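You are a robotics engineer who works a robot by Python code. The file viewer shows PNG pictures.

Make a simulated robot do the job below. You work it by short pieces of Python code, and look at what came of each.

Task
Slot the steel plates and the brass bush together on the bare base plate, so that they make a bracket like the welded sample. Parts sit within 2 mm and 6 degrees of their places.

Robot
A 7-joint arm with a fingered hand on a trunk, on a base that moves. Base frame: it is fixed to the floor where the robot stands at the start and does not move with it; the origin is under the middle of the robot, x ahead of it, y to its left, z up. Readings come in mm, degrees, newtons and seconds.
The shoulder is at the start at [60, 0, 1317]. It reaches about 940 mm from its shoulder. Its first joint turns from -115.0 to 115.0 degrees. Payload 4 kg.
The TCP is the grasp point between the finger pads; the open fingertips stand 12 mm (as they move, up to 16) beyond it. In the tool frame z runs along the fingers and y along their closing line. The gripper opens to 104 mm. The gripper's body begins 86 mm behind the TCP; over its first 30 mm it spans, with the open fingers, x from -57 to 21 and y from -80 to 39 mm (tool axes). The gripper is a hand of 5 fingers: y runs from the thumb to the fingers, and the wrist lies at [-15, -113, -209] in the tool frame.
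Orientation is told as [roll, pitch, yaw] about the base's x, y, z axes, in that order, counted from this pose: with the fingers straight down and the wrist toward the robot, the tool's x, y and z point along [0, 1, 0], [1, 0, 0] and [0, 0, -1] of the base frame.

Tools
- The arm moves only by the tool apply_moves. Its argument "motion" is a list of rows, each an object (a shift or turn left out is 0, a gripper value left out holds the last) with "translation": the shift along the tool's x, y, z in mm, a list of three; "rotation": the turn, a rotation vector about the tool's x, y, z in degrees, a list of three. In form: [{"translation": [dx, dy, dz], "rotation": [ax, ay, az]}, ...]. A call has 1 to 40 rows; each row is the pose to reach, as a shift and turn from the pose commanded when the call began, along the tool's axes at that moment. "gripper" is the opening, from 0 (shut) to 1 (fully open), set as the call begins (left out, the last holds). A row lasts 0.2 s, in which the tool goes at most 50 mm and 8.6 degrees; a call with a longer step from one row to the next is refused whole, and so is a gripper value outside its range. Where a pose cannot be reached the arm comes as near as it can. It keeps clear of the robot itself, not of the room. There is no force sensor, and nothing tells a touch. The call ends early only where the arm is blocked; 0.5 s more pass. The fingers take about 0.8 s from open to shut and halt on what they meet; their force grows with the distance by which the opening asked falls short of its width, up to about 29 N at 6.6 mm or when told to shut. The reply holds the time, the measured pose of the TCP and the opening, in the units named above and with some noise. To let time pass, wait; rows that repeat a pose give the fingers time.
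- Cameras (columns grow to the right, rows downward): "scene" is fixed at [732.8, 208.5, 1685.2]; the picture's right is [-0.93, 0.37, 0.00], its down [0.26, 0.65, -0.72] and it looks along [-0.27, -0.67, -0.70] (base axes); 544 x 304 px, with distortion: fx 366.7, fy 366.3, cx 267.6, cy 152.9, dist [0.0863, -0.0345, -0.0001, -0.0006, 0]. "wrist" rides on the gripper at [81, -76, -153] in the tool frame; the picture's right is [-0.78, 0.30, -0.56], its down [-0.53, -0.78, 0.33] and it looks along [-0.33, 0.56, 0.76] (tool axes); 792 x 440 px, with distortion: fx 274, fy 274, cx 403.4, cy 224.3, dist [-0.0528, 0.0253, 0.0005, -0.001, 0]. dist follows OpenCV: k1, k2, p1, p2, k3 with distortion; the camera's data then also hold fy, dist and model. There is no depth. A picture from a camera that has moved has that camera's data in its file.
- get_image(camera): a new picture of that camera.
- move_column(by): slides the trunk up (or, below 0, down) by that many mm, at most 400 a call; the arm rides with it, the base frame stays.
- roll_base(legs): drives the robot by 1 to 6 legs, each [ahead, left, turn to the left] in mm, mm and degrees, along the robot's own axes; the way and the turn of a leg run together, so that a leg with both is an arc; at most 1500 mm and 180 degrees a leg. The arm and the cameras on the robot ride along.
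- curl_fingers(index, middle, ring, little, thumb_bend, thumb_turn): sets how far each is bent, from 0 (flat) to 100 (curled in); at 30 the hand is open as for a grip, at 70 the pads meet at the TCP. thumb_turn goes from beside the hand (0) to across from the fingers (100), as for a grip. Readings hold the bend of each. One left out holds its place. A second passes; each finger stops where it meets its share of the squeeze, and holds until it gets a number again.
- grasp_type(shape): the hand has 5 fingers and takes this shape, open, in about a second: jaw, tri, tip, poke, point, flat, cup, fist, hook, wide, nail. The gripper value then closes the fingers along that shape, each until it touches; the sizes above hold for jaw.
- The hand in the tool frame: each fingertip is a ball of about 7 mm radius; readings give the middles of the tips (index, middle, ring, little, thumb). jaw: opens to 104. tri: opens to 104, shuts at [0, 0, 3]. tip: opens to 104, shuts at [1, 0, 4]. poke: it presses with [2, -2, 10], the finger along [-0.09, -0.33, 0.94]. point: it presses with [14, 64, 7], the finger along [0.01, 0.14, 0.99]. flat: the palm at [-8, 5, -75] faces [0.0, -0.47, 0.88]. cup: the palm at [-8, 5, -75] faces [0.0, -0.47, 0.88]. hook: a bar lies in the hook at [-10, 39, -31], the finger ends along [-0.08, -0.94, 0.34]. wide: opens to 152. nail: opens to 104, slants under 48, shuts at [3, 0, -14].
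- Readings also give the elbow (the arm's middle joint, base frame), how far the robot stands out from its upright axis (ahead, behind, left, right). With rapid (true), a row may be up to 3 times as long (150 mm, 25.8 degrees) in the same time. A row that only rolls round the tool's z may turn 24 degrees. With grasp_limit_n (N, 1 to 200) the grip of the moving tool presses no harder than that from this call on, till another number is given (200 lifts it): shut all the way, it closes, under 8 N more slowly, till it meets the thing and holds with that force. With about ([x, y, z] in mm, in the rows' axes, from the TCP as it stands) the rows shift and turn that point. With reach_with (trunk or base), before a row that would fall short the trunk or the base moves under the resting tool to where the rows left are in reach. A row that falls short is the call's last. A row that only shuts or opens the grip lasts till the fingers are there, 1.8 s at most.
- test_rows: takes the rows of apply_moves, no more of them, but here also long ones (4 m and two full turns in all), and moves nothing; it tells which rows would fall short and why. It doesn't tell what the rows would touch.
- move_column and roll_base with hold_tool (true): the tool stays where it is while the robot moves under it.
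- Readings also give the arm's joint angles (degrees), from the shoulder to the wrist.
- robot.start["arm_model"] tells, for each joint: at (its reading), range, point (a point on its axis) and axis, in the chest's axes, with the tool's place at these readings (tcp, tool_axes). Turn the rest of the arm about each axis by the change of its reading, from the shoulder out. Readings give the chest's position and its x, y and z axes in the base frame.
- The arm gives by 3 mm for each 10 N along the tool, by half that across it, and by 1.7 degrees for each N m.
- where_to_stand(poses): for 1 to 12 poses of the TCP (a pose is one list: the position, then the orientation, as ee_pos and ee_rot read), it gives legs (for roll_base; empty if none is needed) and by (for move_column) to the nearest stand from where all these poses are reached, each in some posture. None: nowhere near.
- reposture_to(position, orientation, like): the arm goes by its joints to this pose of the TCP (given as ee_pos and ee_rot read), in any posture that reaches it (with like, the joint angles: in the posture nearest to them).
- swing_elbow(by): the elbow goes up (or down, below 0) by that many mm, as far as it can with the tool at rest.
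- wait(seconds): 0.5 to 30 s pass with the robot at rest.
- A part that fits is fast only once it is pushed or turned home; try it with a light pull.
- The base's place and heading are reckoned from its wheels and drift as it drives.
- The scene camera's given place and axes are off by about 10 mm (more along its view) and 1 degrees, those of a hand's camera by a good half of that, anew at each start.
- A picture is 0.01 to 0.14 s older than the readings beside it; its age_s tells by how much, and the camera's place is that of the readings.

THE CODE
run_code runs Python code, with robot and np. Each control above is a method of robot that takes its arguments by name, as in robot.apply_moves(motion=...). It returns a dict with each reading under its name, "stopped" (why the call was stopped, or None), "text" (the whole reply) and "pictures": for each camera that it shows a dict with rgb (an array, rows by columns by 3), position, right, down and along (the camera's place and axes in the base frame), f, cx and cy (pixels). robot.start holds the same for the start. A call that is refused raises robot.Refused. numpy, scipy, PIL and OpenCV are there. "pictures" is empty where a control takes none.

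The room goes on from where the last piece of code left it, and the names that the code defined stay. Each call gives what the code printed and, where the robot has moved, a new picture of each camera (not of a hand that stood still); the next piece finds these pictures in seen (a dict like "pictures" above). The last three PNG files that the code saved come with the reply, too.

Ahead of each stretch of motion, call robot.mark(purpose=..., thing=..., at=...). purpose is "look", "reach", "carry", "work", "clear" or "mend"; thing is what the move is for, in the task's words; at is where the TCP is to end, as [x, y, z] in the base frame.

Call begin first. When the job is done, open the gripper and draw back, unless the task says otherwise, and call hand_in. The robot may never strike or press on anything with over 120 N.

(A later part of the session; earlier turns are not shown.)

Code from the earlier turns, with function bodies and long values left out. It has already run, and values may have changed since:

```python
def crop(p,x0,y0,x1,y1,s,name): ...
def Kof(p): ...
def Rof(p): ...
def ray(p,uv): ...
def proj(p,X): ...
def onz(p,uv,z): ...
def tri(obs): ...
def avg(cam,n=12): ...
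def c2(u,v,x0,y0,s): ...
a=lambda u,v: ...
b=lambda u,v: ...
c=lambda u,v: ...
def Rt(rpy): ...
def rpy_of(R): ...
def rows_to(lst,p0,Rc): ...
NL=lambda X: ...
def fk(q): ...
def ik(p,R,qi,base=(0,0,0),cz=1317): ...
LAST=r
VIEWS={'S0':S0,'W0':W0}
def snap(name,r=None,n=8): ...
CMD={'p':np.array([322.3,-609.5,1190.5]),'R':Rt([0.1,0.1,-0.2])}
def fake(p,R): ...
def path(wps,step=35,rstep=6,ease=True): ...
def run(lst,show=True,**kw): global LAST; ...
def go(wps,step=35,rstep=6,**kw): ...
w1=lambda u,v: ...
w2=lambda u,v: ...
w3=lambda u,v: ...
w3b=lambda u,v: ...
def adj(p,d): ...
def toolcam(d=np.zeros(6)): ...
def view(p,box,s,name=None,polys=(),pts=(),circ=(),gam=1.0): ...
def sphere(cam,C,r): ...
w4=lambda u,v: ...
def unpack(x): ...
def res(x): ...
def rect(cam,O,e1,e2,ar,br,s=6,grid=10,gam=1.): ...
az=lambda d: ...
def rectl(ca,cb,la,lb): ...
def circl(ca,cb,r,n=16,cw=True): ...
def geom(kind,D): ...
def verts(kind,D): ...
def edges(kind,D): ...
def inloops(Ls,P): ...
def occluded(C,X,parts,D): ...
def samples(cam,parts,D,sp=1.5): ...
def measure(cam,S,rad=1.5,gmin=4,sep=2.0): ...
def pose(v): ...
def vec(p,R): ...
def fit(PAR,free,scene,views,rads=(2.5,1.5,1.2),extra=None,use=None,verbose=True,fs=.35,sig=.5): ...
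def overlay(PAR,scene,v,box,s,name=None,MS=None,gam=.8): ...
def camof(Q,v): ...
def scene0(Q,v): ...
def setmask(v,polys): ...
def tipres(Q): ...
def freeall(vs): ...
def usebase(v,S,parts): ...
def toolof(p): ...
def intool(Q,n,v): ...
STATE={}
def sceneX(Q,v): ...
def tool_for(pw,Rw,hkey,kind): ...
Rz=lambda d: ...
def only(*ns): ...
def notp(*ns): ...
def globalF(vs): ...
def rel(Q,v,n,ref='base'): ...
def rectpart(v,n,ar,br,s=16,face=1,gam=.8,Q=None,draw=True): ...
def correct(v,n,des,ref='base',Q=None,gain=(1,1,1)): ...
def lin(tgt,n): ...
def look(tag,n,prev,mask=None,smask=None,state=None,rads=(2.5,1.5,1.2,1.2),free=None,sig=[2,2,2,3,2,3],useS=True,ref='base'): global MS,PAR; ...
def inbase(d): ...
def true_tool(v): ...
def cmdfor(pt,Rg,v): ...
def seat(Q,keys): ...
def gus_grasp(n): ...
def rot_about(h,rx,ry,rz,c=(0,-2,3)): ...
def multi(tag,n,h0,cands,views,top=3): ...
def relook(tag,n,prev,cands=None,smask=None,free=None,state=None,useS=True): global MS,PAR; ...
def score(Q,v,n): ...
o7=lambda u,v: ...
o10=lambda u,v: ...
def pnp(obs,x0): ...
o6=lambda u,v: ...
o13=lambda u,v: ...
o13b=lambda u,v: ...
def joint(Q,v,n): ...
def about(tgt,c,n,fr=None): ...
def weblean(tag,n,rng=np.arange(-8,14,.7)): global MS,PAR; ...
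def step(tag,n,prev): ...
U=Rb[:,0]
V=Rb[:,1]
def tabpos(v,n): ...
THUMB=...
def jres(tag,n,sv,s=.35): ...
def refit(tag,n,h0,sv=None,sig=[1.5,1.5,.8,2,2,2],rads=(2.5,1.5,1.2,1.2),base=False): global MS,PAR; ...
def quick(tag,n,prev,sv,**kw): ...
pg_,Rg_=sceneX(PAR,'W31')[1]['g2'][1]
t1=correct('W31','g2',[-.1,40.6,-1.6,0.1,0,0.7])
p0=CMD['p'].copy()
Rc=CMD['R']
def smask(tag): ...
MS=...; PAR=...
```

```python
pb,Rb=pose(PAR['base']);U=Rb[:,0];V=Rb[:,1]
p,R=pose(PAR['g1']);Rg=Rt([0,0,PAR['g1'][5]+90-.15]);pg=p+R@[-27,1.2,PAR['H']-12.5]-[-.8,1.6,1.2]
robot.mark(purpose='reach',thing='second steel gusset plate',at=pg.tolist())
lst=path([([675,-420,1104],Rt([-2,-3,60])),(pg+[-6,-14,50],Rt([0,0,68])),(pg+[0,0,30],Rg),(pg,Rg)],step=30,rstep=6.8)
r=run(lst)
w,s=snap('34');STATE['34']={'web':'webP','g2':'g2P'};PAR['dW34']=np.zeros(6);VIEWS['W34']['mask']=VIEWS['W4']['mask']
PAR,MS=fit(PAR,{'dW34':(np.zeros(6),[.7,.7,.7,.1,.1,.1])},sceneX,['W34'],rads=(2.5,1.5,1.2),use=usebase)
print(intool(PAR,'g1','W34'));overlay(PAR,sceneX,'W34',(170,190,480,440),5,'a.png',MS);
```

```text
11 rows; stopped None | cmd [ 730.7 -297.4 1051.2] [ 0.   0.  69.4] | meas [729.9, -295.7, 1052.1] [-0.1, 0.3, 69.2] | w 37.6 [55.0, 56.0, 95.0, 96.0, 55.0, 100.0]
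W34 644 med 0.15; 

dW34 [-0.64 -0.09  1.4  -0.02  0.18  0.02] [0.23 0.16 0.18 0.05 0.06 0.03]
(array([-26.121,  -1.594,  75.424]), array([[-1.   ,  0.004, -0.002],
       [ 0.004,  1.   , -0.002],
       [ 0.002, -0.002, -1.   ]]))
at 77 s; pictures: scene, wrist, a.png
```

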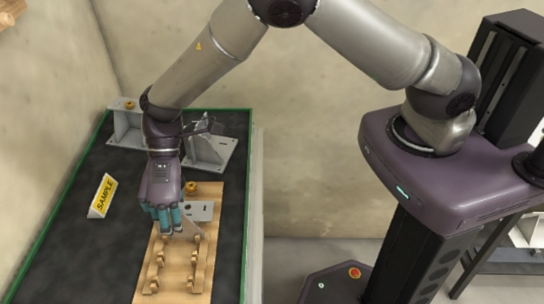

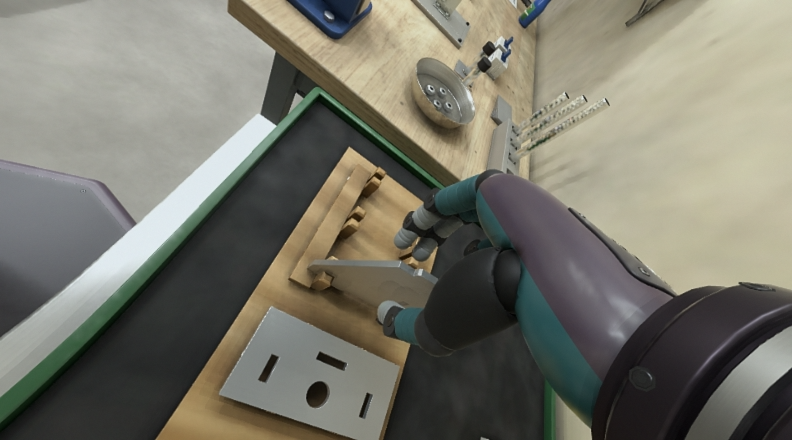

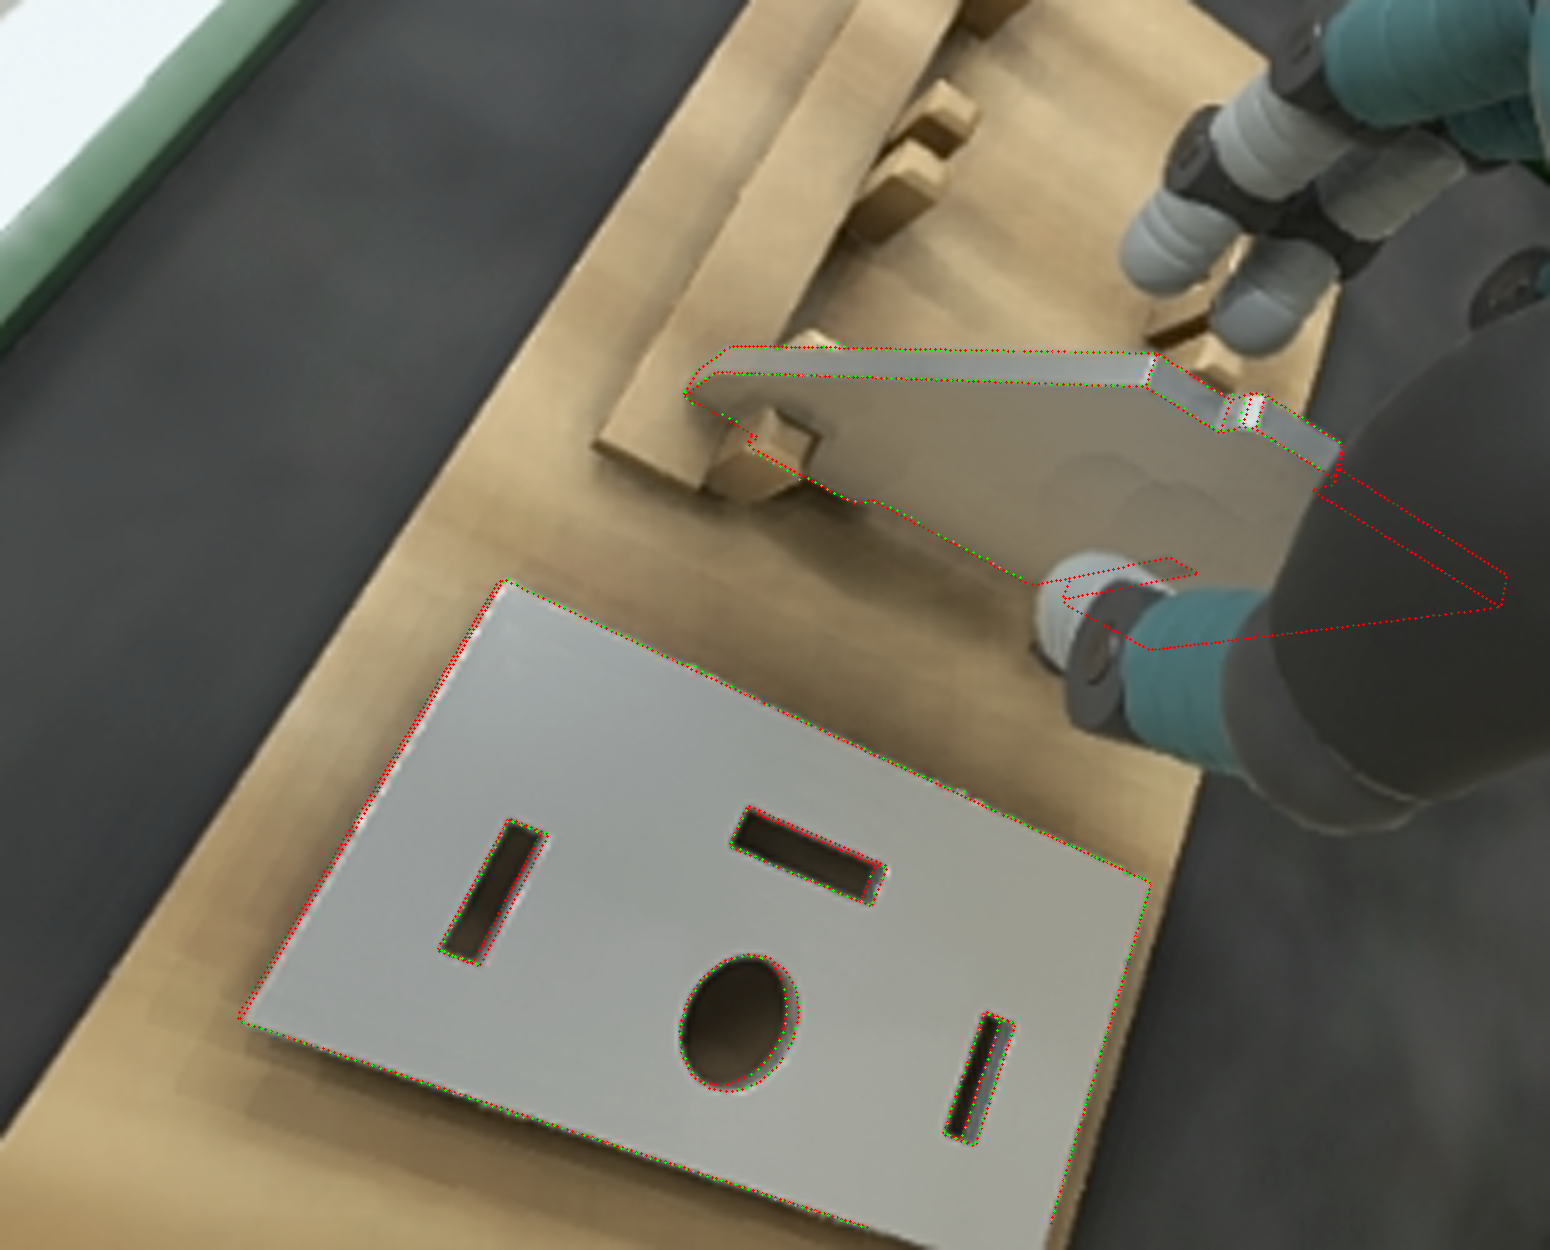

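```python
r=run([(CMD['p'],CMD['R'])],gripper=0)
PAR['h_35']=np.array([-23.5,-3.5,77,2.5,2,-4.])
pt,Rtg=tool_for(pb-39.6*V+[0,0,PAR['H']+13],Rb,'h_35','gus');print(pt,rpy_of(Rtg))
robot.mark(purpose='carry',thing='second steel gusset plate',at=(pt-[0,0,PAR['H']+13]).tolist())
p0=CMD['p'].copy();Rc=CMD['R']
lst=[(p0+[0,0,dz],Rc) for dz in(6,16,32)]
sv=dict(CMD);CMD['p']=lst[-1][0]
tail=path([(p0+[-20,-40,88],Rt([0,0,67])),(np.r_[655,-455,1167],Rt([0,-1,59])),(pt+28*V+[0,0,17],Rtg),(pt-[-.3,.8,1.2],Rtg)],step=33)
CMD.update(sv)
for p,R in tail:print(p.round(0),(Rb.T@(p-pb)).round(0))
r=run(lst+tail)
w,s=snap('35');STATE['35']={'web':'webP','g2':'g2P','g1':'h_35'};PAR['dW35']=np.zeros(6);setmask('W35',THUMB);smask('35')
PAR,MS=fit(PAR,{'dW35':(np.zeros(6),[1.5,1.5,1.5,.15,.15,.15])},sceneX,['W35'],rads=(3,2,1.5,1.2),use=notp('g1'))
PAR,MS=multi('35','g1',PAR['h_35'],[(a_,b_,c_) for a_ in(-3,-1,1,3) for b_ in(-2,0,2) for c_ in(-8,-6,-4,-2,0,2,4,6)],['W35','S35'])
print(r['fingertips'],rel(PAR,'W35','g1'));overlay(PAR,sceneX,'W35',(240,190,460,380),7,'a.png',MS);overlay(PAR,sceneX,'S35',(170,60,250,180),10,'b.png',MS);
```

```text
1 rows; stopped None | cmd [ 730.7 -297.4 1051.2] [ 0.   0.  69.4] | meas [728.1, -296.5, 1051.3] [-0.1, 0.2, 69.2] | w 0.0 [70.0, 71.0, 97.0, 99.0, 67.0, 100.0]
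[ 581.171 -588.077 1146.405] [-1.821 -2.633 50.607]
[ 726. -306. 1101.] [-71. 276. 134.]
[ 717. -325. 1130.] [-68. 255. 162.]
[ 705. -348. 1144.] [-63. 230. 177.]
[ 692. -377. 1155.] [-58. 199. 187.]
[ 677. -409. 1162.] [-52. 164. 195.]
[ 662. -441. 1167.] [-45. 129. 199.]
[ 647. -472. 1167.] [-40.  95. 200.]
[ 631. -503. 1166.] [-34.  60. 199.]
[ 615. -534. 1165.] [-29.  26. 198.]
[ 599. -562. 1164.] [-26.  -6. 196.]
[ 587. -581. 1153.] [-25. -29. 186.]
[ 581. -589. 1145.] [-25. -38. 178.]
15 rows; stopped None | cmd [ 581.5 -588.9 1145.2] [-1.8 -2.6 50.6] | meas [582.0, -588.6, 1146.7] [-1.9, -2.5, 50.7] | w 0.0 [70.0, 71.0, 100.0, 100.0, 67.0, 100.0]
W35 796 med 0.10; 

dW35 [-0.28  0.52 -0.57  0.08  0.03 -0.01] [0.34 0.23 0.15 0.04 0.06 0.04]
(1, 0, -2) 1132 263 [-25.38  -6.22  77.24   3.23   1.45  -2.73]
(-1, 0, -4) 1117 263 [-25.39  -6.22  77.24   3.23   1.45  -2.73]
(-1, 2, -4) 1091 263 [-25.37  -6.22  77.26   3.24   1.46  -2.73]
[[9.5, 3.2, 3.8], [-9.1, 3.2, 2.3], [-25.2, -3.3, -66.1], [-36.7, -5.8, -70.6], [0.2, -10.0, 1.8]] [  3.067 -42.613 101.773  -0.874  -0.422  -1.198]
at 83 s; pictures: scene, wrist, a.png, b.png
```

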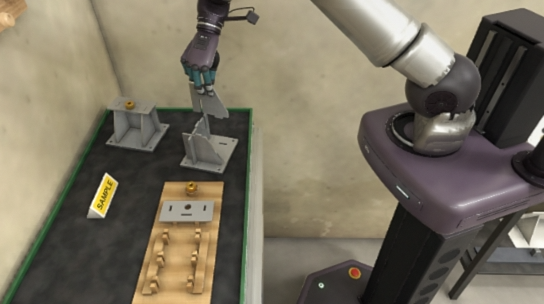

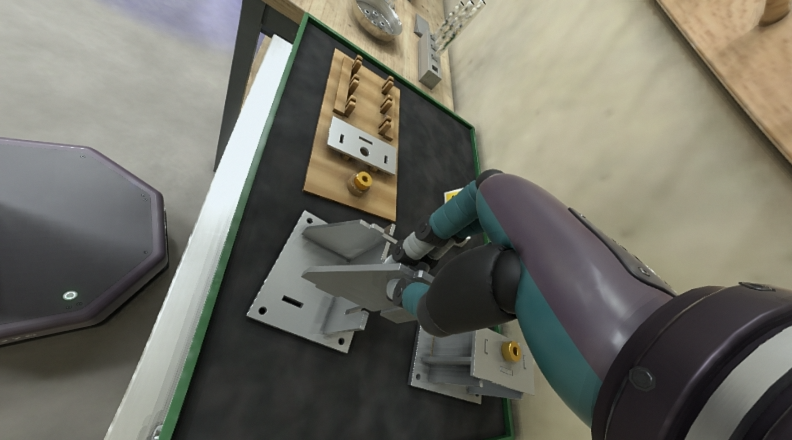

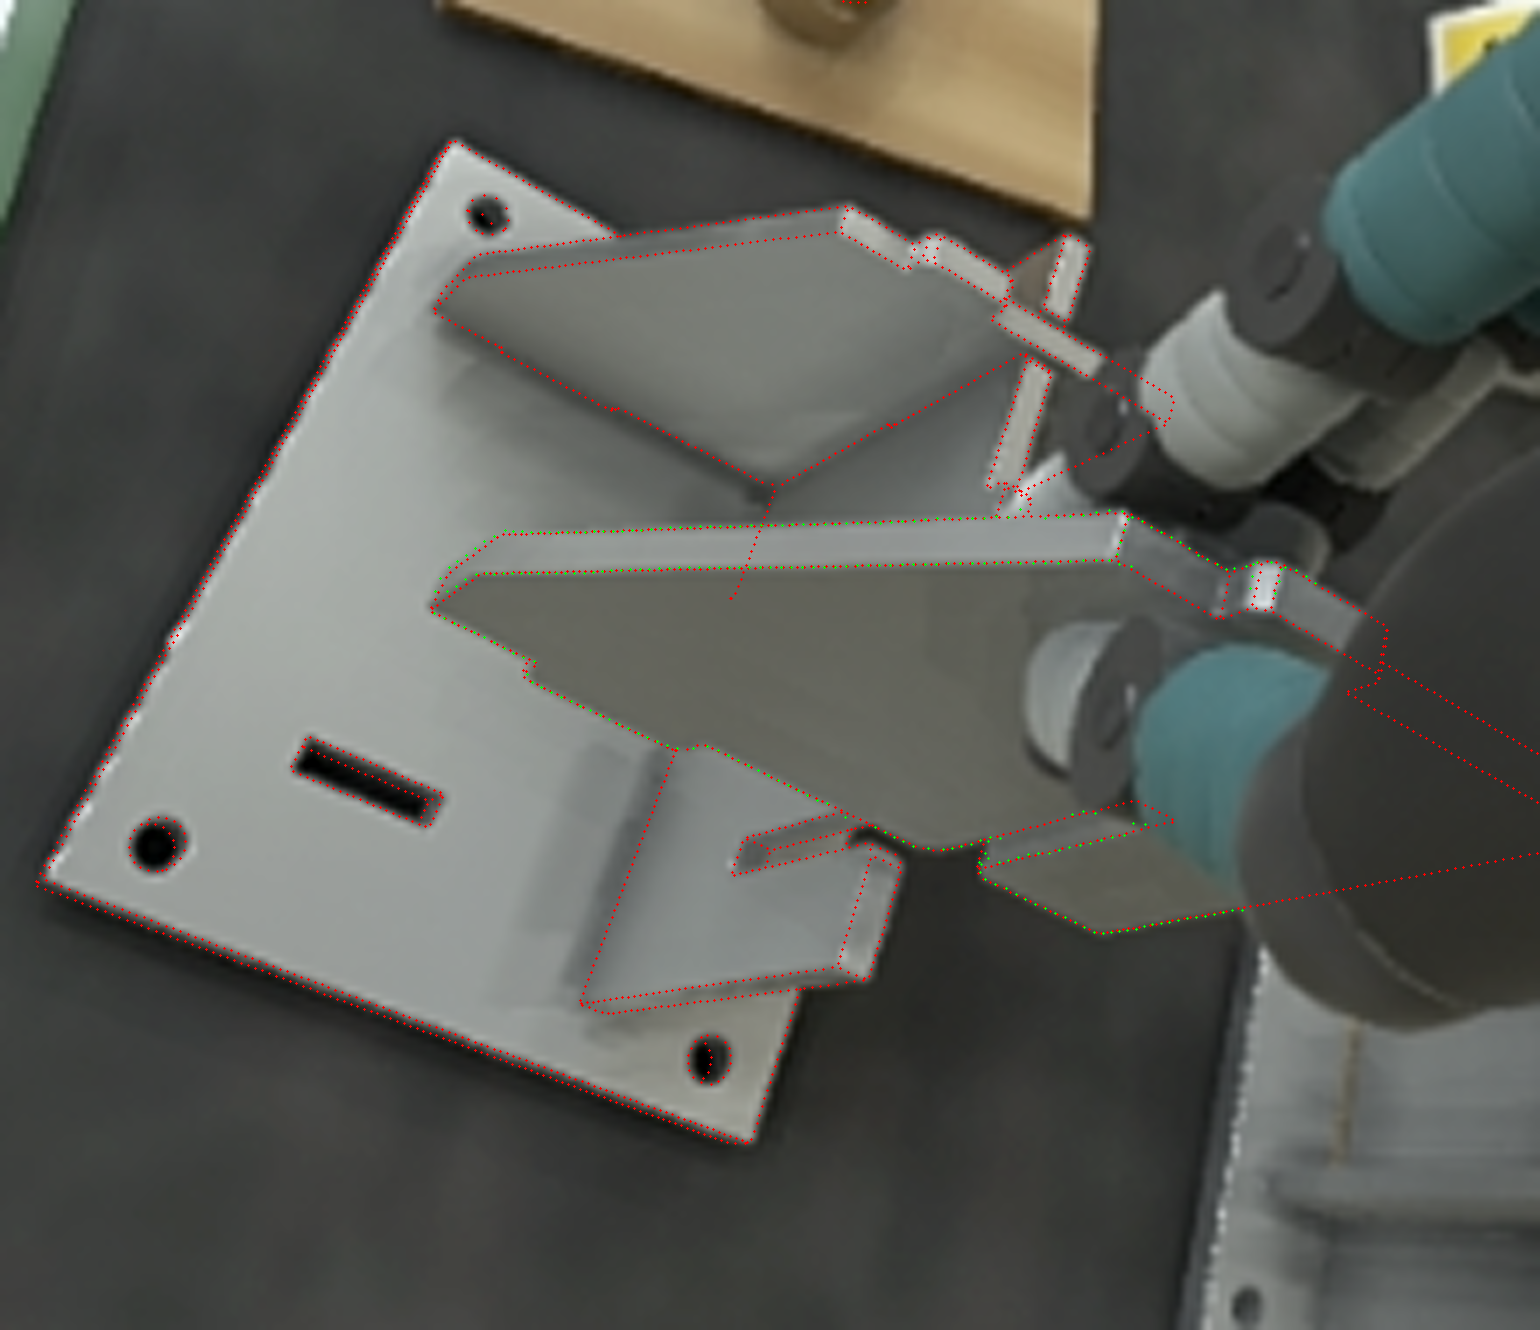

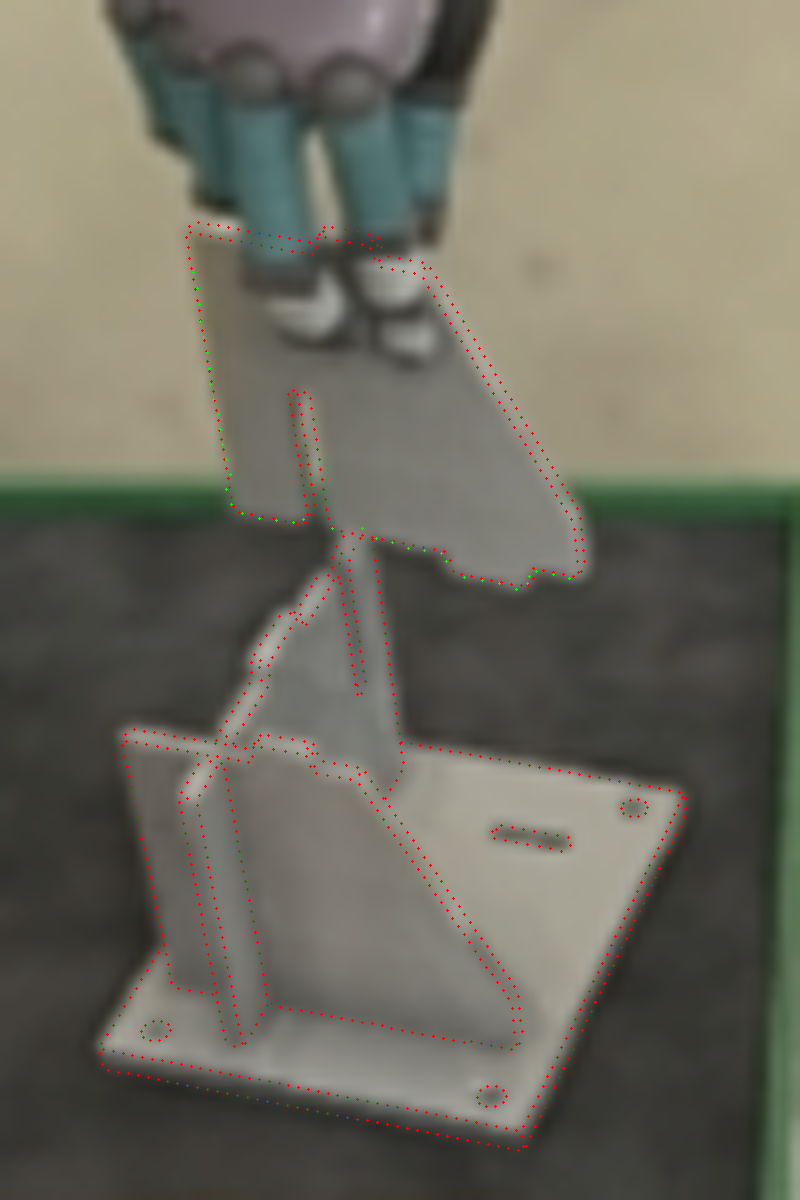

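```python
VB=-39.6
def quick(tag,n,prev,sv,box=(250,215,460,375),**kw):
    global PAR,MS
    w,s=snap(tag);STATE[tag]=dict(STATE[prev]);STATE[tag][n]='h_'+tag;PAR['dW'+tag]=np.zeros(6);PAR['h_'+tag]=PAR['h_'+prev].copy();VIEWS['W'+tag]['mask']=VIEWS['W'+prev]['mask'];smask(tag)
    print(LAST['clock'],LAST['fingertips'][:2],LAST['fingertips'][4])
    PAR,MS=fit(PAR,{'dW'+tag:(np.zeros(6),[.8,.8,.8,.12,.12,.12])},sceneX,['W'+tag],rads=(2.5,1.5,1.2),use=notp(n),verbose=False)
    out=[]
    for cnd in [(a_,b_,c_) for a_ in(-1.5,0,1.5) for b_ in(-1.5,0,1.5) for c_ in(-6,-4,-2,0,2,4,6)]:
        Q=dict(PAR);Q['h_'+tag]=rot_about(PAR['h_'+prev],*cnd);cam,parts,D=sceneX(Q,'W'+tag);S=measure(cam,samples(cam,{n:parts[n]},D,sp=2.5),2.5);VIEWS['W'+tag]['spl']=cam['spl']
        out.append((np.sum(S['ok']*np.minimum(S['g'],12)*np.exp(-S['d']**2/2)),cnd))
    print(max(out));refit(tag,n,rot_about(PAR['h_'+prev],*max(out)[1]),sv,**kw)
    overlay(PAR,sceneX,'W'+tag,box,7,'a.png',MS);view(VIEWS['W'+tag],(290,250,420,345),11,'c.png',gam=.8)
PAR['webS']=PAR['webP'].copy()
def refit(tag,n,h0,sv=None,sig=[1.5,1.5,.8,2,2,2],rads=(2.5,1.5,1.2,1.2),base=False):
    global PAR,MS
    PAR['h_'+tag]=np.array(h0,float);Fq={'webP':(PAR['webS'],[.2,.2,.05,.5,.05,.4]),'dW'+tag:(np.zeros(6),[.7,.7,.7,.12,.12,.12]),'h_'+tag:(np.array(h0,float),sig)}
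    if base:Fq['base']=(None,[.5,.5,.05,0,0,.5])
    PAR,MS=fit(PAR,Fq,sceneX,['W'+tag,'S'+tag],rads=rads,use=usebase,extra=jres(tag,n,sv) if sv else None,verbose=False)
    print('h',PAR['h_'+tag].round(2),'n',[int((MS[v]['part']==n).sum()) for v in MS],'lag',(true_tool('W'+tag)[0]-CMD['p']).round(2));print('REL',rel(PAR,'W'+tag,n).round(2),'web',rel(PAR,'W'+tag,'web').round(2));print('joint',joint(PAR,'W'+tag,n),'tab',tabpos('W'+tag,n))
t1=correct('W35','g1',[0,VB,93,0,0,0])
r=run([(t1[0]+[0,0,5]+(CMD['p']-t1[0])*[.4,.4,0],lin(t1,2)[0][1]),(t1[0]+[0,0,2],t1[1]),t1])
quick('36','g1','35',None)
```

```text
3 rows; stopped None | cmd [ 580.1 -586.4 1136.7] [-1.4 -3.5 51.8] | meas [580.1, -586.1, 1136.7] [-1.4, -3.7, 51.7] | w 0.0 [70.0, 71.0, 100.0, 100.0, 67.0, 100.0]
84.4 [[9.5, 3.2, 3.8], [-9.1, 3.2, 2.3]] [0.2, -10.0, 1.8]
(np.float64(1762.1231703530282), (0, 0, 0))
h [-25.27  -6.37  77.24   3.32   1.52  -2.7 ] n [266, 39] lag [0.42 0.9  0.69]
REL [ -1.02 -39.05  93.13   0.13   0.04  -0.16] web [  0.04   0.62   0.44   0.07   0.14 -89.95]
joint (array([ -0.87, -39.43, 138.06]), array([ -0.97, -39.44,  92.79]), array([-0.01,  0.12, -0.21])) tab [array([ -1.02, -38.87,  86.28]), array([ -1.02, -38.93,  86.26])]
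at 84 s; pictures: scene, wrist, a.png, c.png
```

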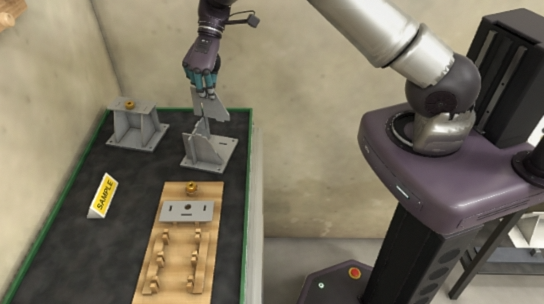

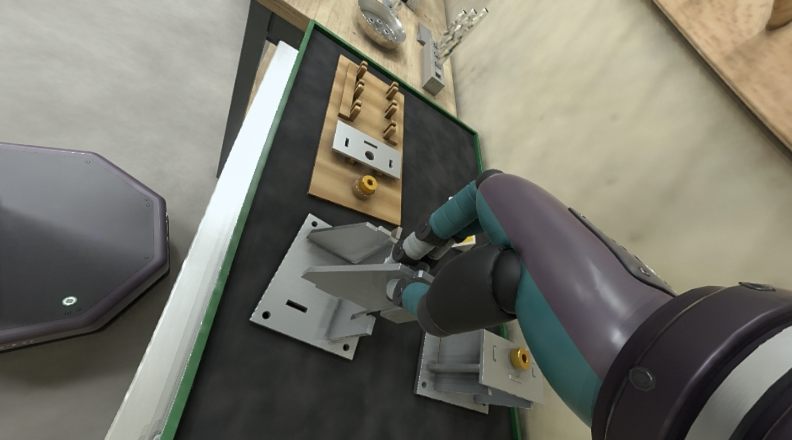

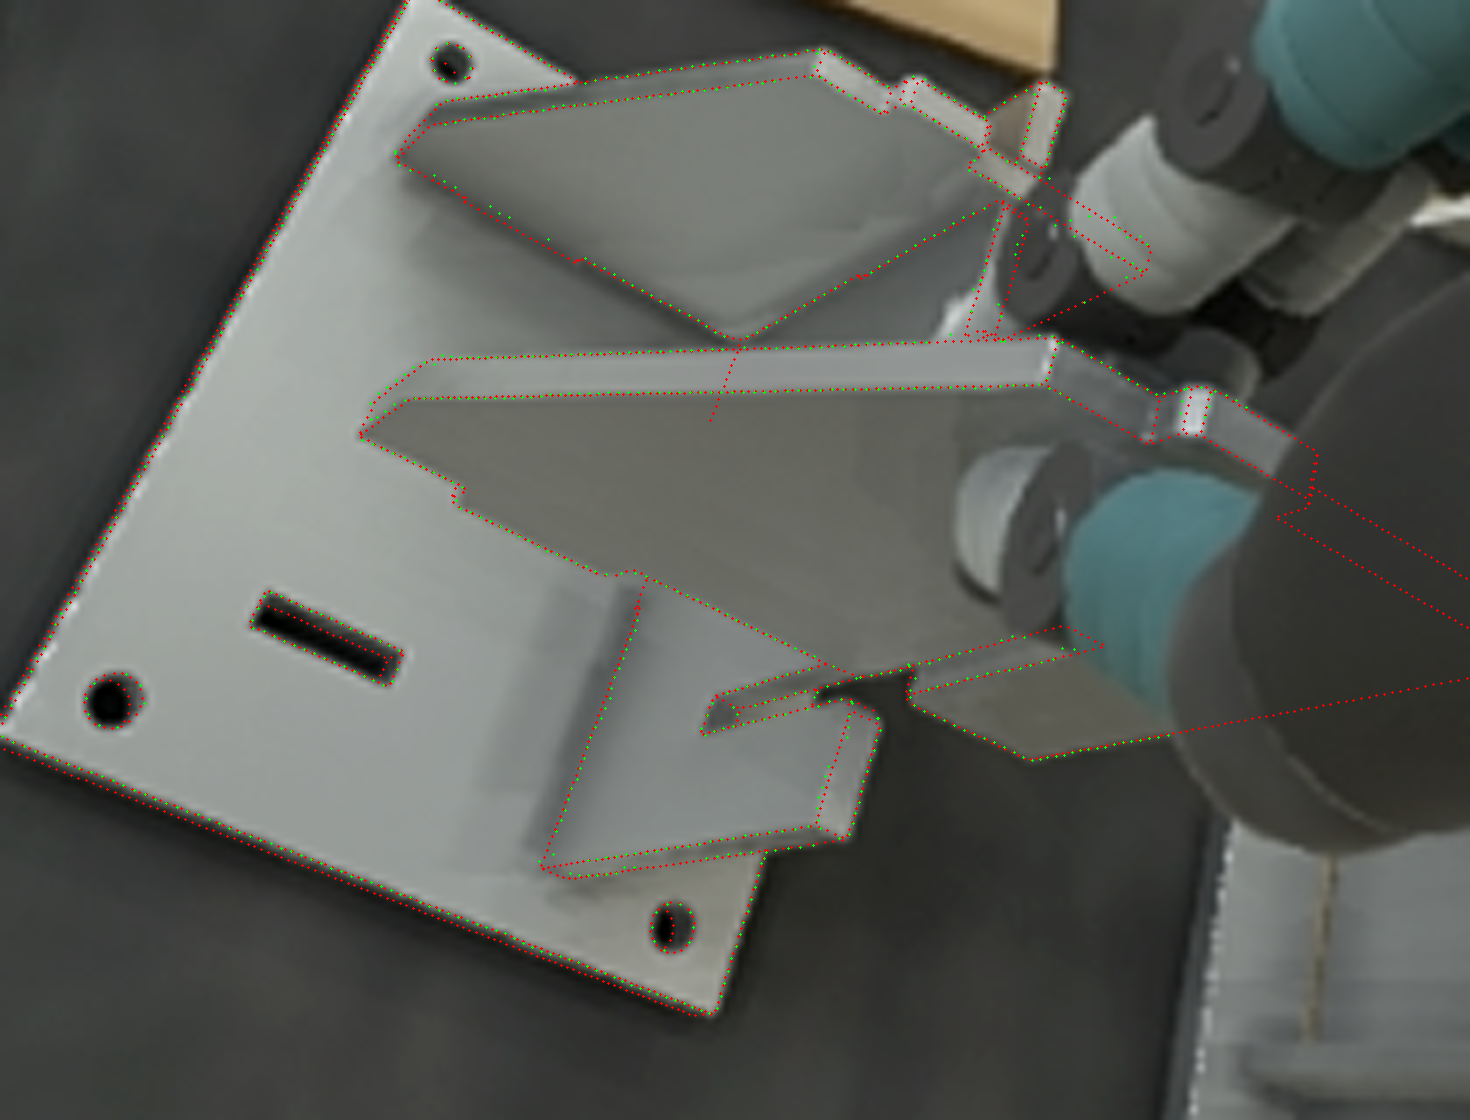

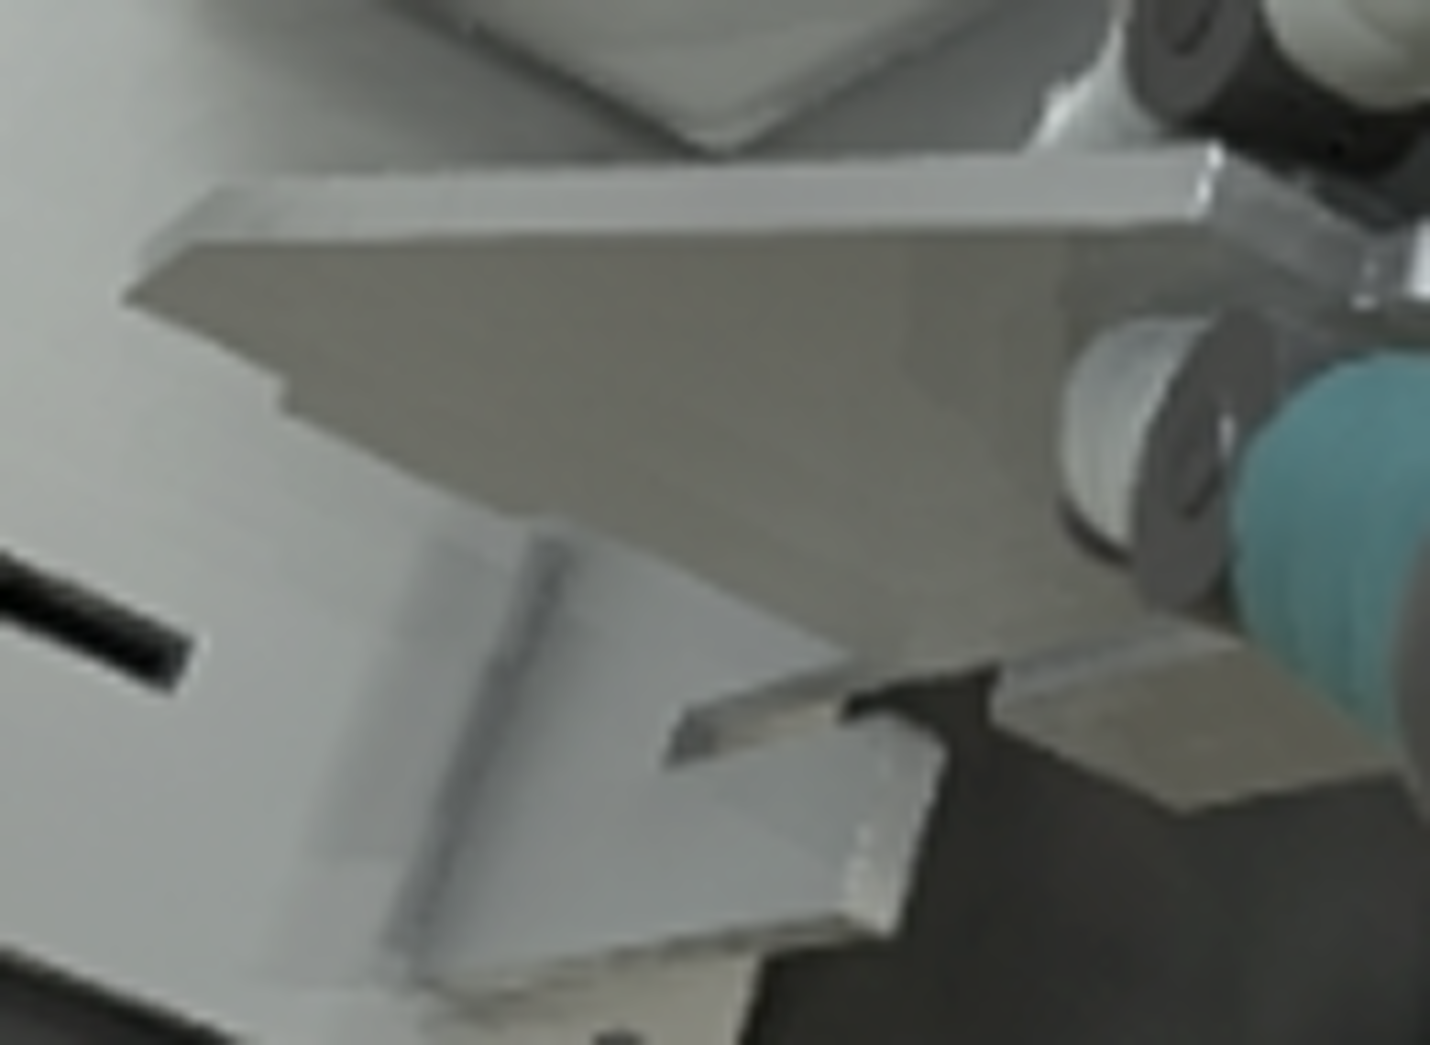

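```python
robot.mark(purpose='work',thing='second steel gusset plate',at=[580,-587,1044])
t1=correct('W36','g1',[0,VB-.1,92,0,0,0])
r=run([(t1[0]-[0,0,d],t1[1]) for d in(0,1.5,4.5,8)])
lag=r['ee_pos'][2]-CMD['p'][2];print('lag',lag)
if lag<3:
    p0=CMD['p'].copy();r=run([(p0-[0,0,d],CMD['R']) for d in(4,12,22,31,36)])
quick('37','g1','36',None)
```

```text
4 rows; stopped None | cmd [ 580.5 -587.4 1127.5] [-1.4 -3.4 51.9] | meas [580.5, -586.3, 1128.5] [-1.4, -3.7, 51.7] | w 0.0 [70.0, 71.0, 100.0, 100.0, 67.0, 100.0]
lag 0.9666106329132163
5 rows; stopped None | cmd [ 580.5 -587.4 1091.5] [-1.4 -3.4 51.9] | meas [579.8, -587.4, 1092.9] [-1.4, -3.7, 51.7] | w 0.0 [70.0, 71.0, 100.0, 100.0, 67.0, 100.0]
87.1 [[9.5, 3.2, 3.8], [-9.1, 3.2, 2.3]] [1.4, -10.5, 2.0]
(np.float64(1281.8692650689097), (0, 0, 0))
h [-25.29  -6.83  77.31   3.43   1.33  -1.89] n [235, 28] lag [-0.26  0.46  1.05]
REL [ -0.33 -40.77  48.25   0.06  -0.12  -0.95] web [  0.03   0.63   0.44   0.06   0.14 -89.87]
joint (array([ -0.46, -41.21,  93.18]), array([ -0.41, -41.28,  47.91]), array([-0.09, -0.07, -1.08])) tab [array([ -0.31, -39.77,  41.22]), array([ -0.31, -40.14,  41.27])]
at 87 s; pictures: scene, wrist, a.png, c.png
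```

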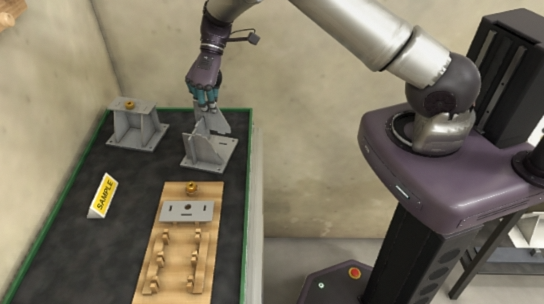

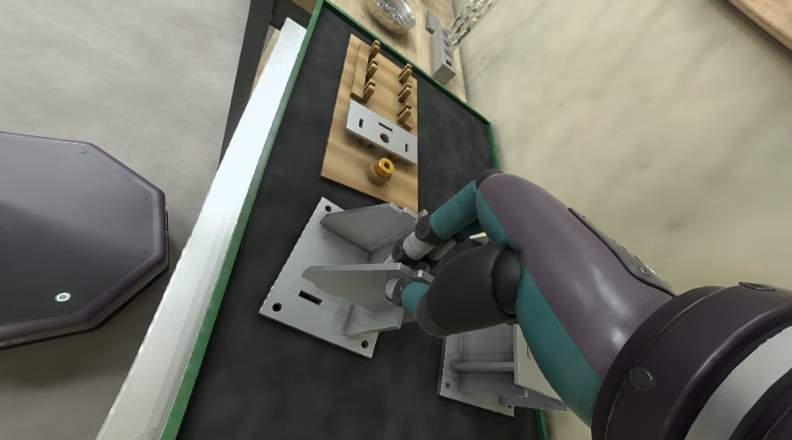

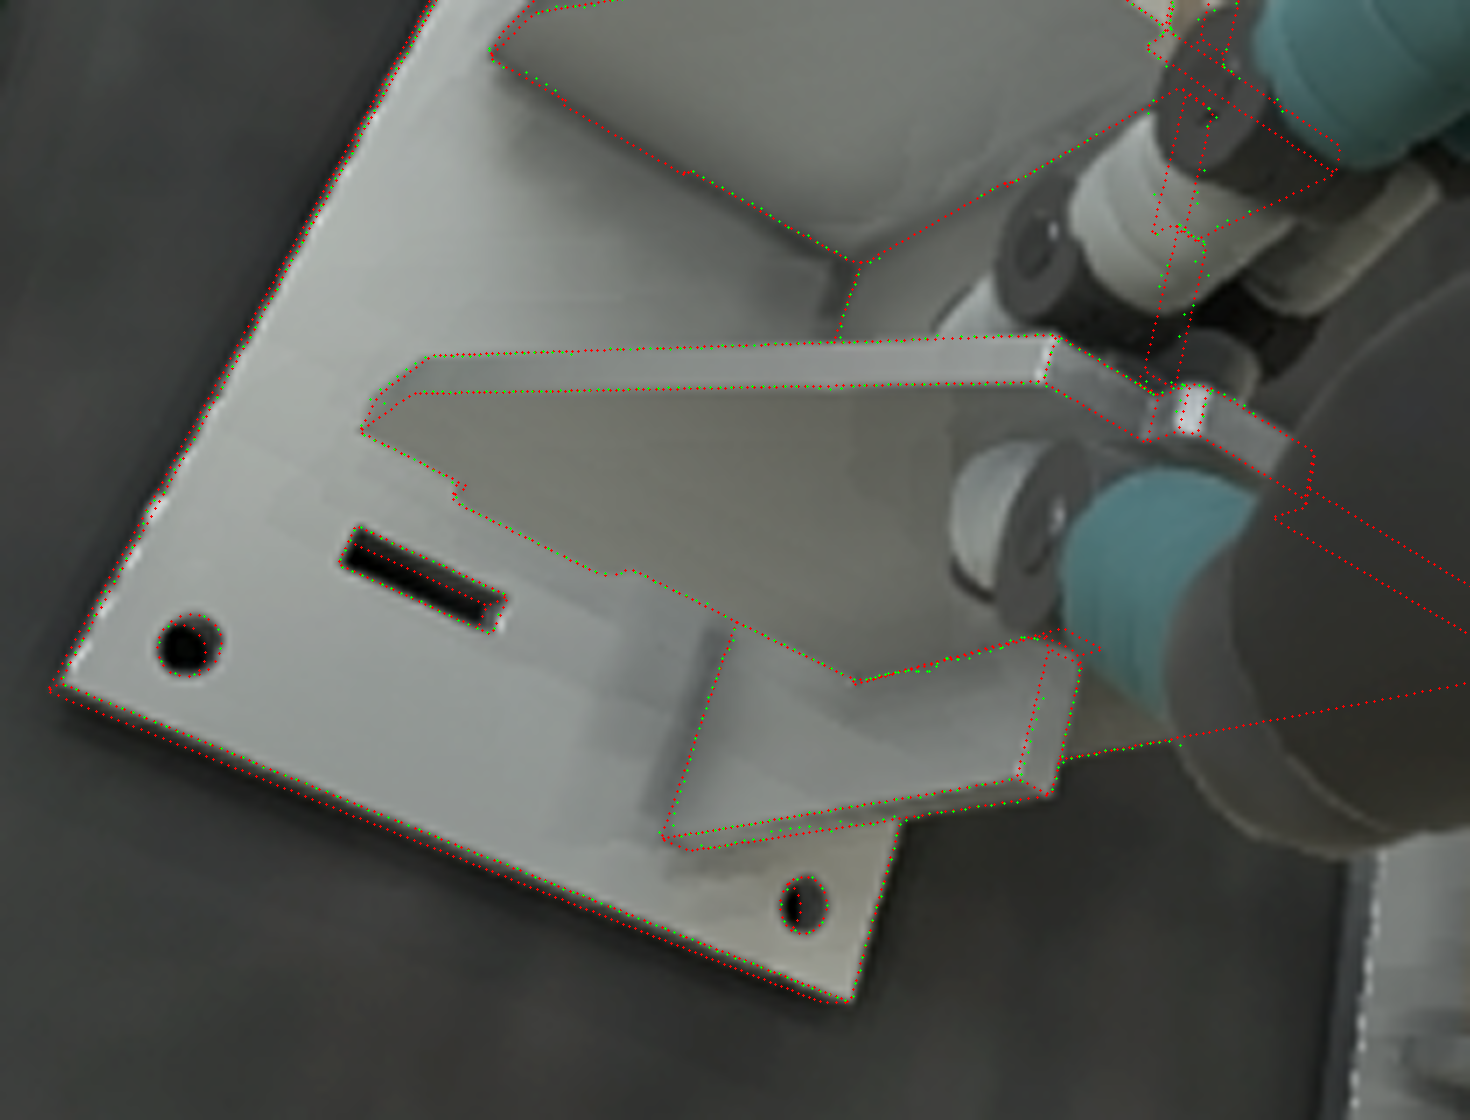

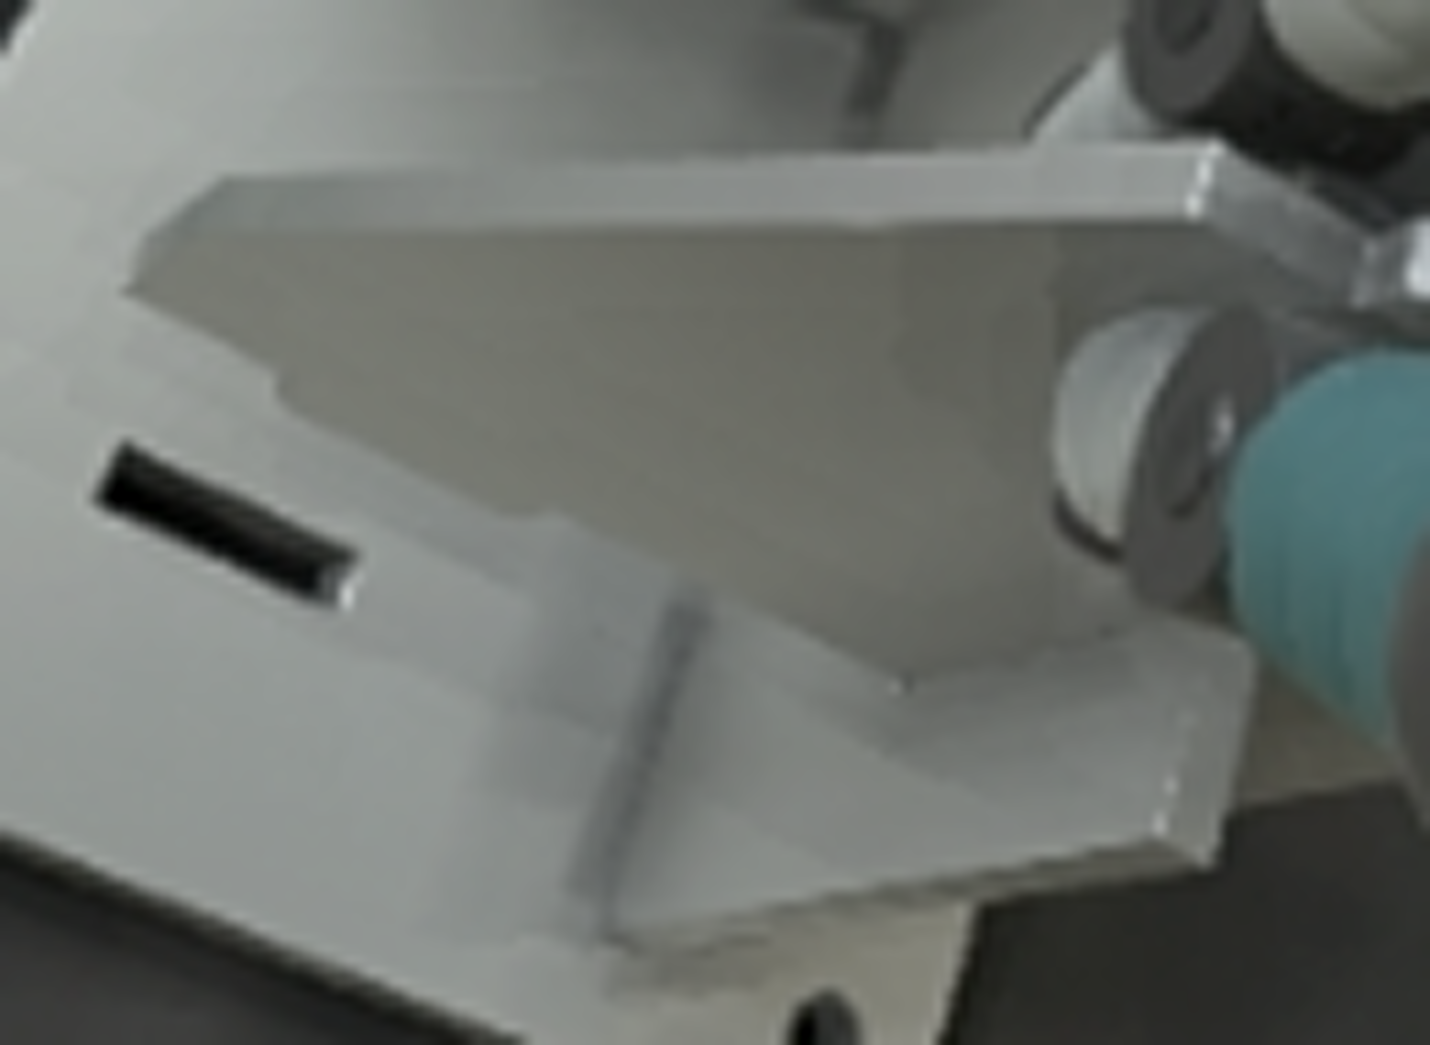

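```python
t1=correct('W37','g1',[0.05,VB+.1,47.5,0,0,0])
r=run([(t1[0]-[0,0,d],t1[1]) for d in(0,1,3,5.5,7.5)])
quick('38','g1','37',None)
```

```text
5 rows; stopped None | cmd [ 581.5 -586.9 1083.3] [-1.3 -3.3 52.9] | meas [581.9, -586.5, 1084.5] [-1.3, -3.6, 52.8] | w 0.0 [70.0, 71.0, 100.0, 100.0, 67.0, 100.0]
88.6 [[9.8, 3.4, 4.3], [-9.6, 4.8, 4.0]] [1.4, -10.5, 2.0]
(np.float64(1259.425911410432), (1.5, 1.5, 0))
h [-24.03  -7.53  77.61   3.99   2.13  -2.34] n [216, 25] lag [-0.11  0.58  1.21]
REL [ -1.11 -39.83  39.81  -0.49   0.73   0.52] web [  0.06   0.63   0.44   0.02   0.14 -89.9 ]
joint (array([ -0.63, -39.86,  84.74]), array([ -1.22, -40.37,  39.47]), array([-0.64,  0.75,  0.42])) tab [array([ -1.19, -40.45,  33.68]), array([ -1.19, -40.24,  33.39])]
at 89 s; pictures: scene, wrist, a.png, c.png
```

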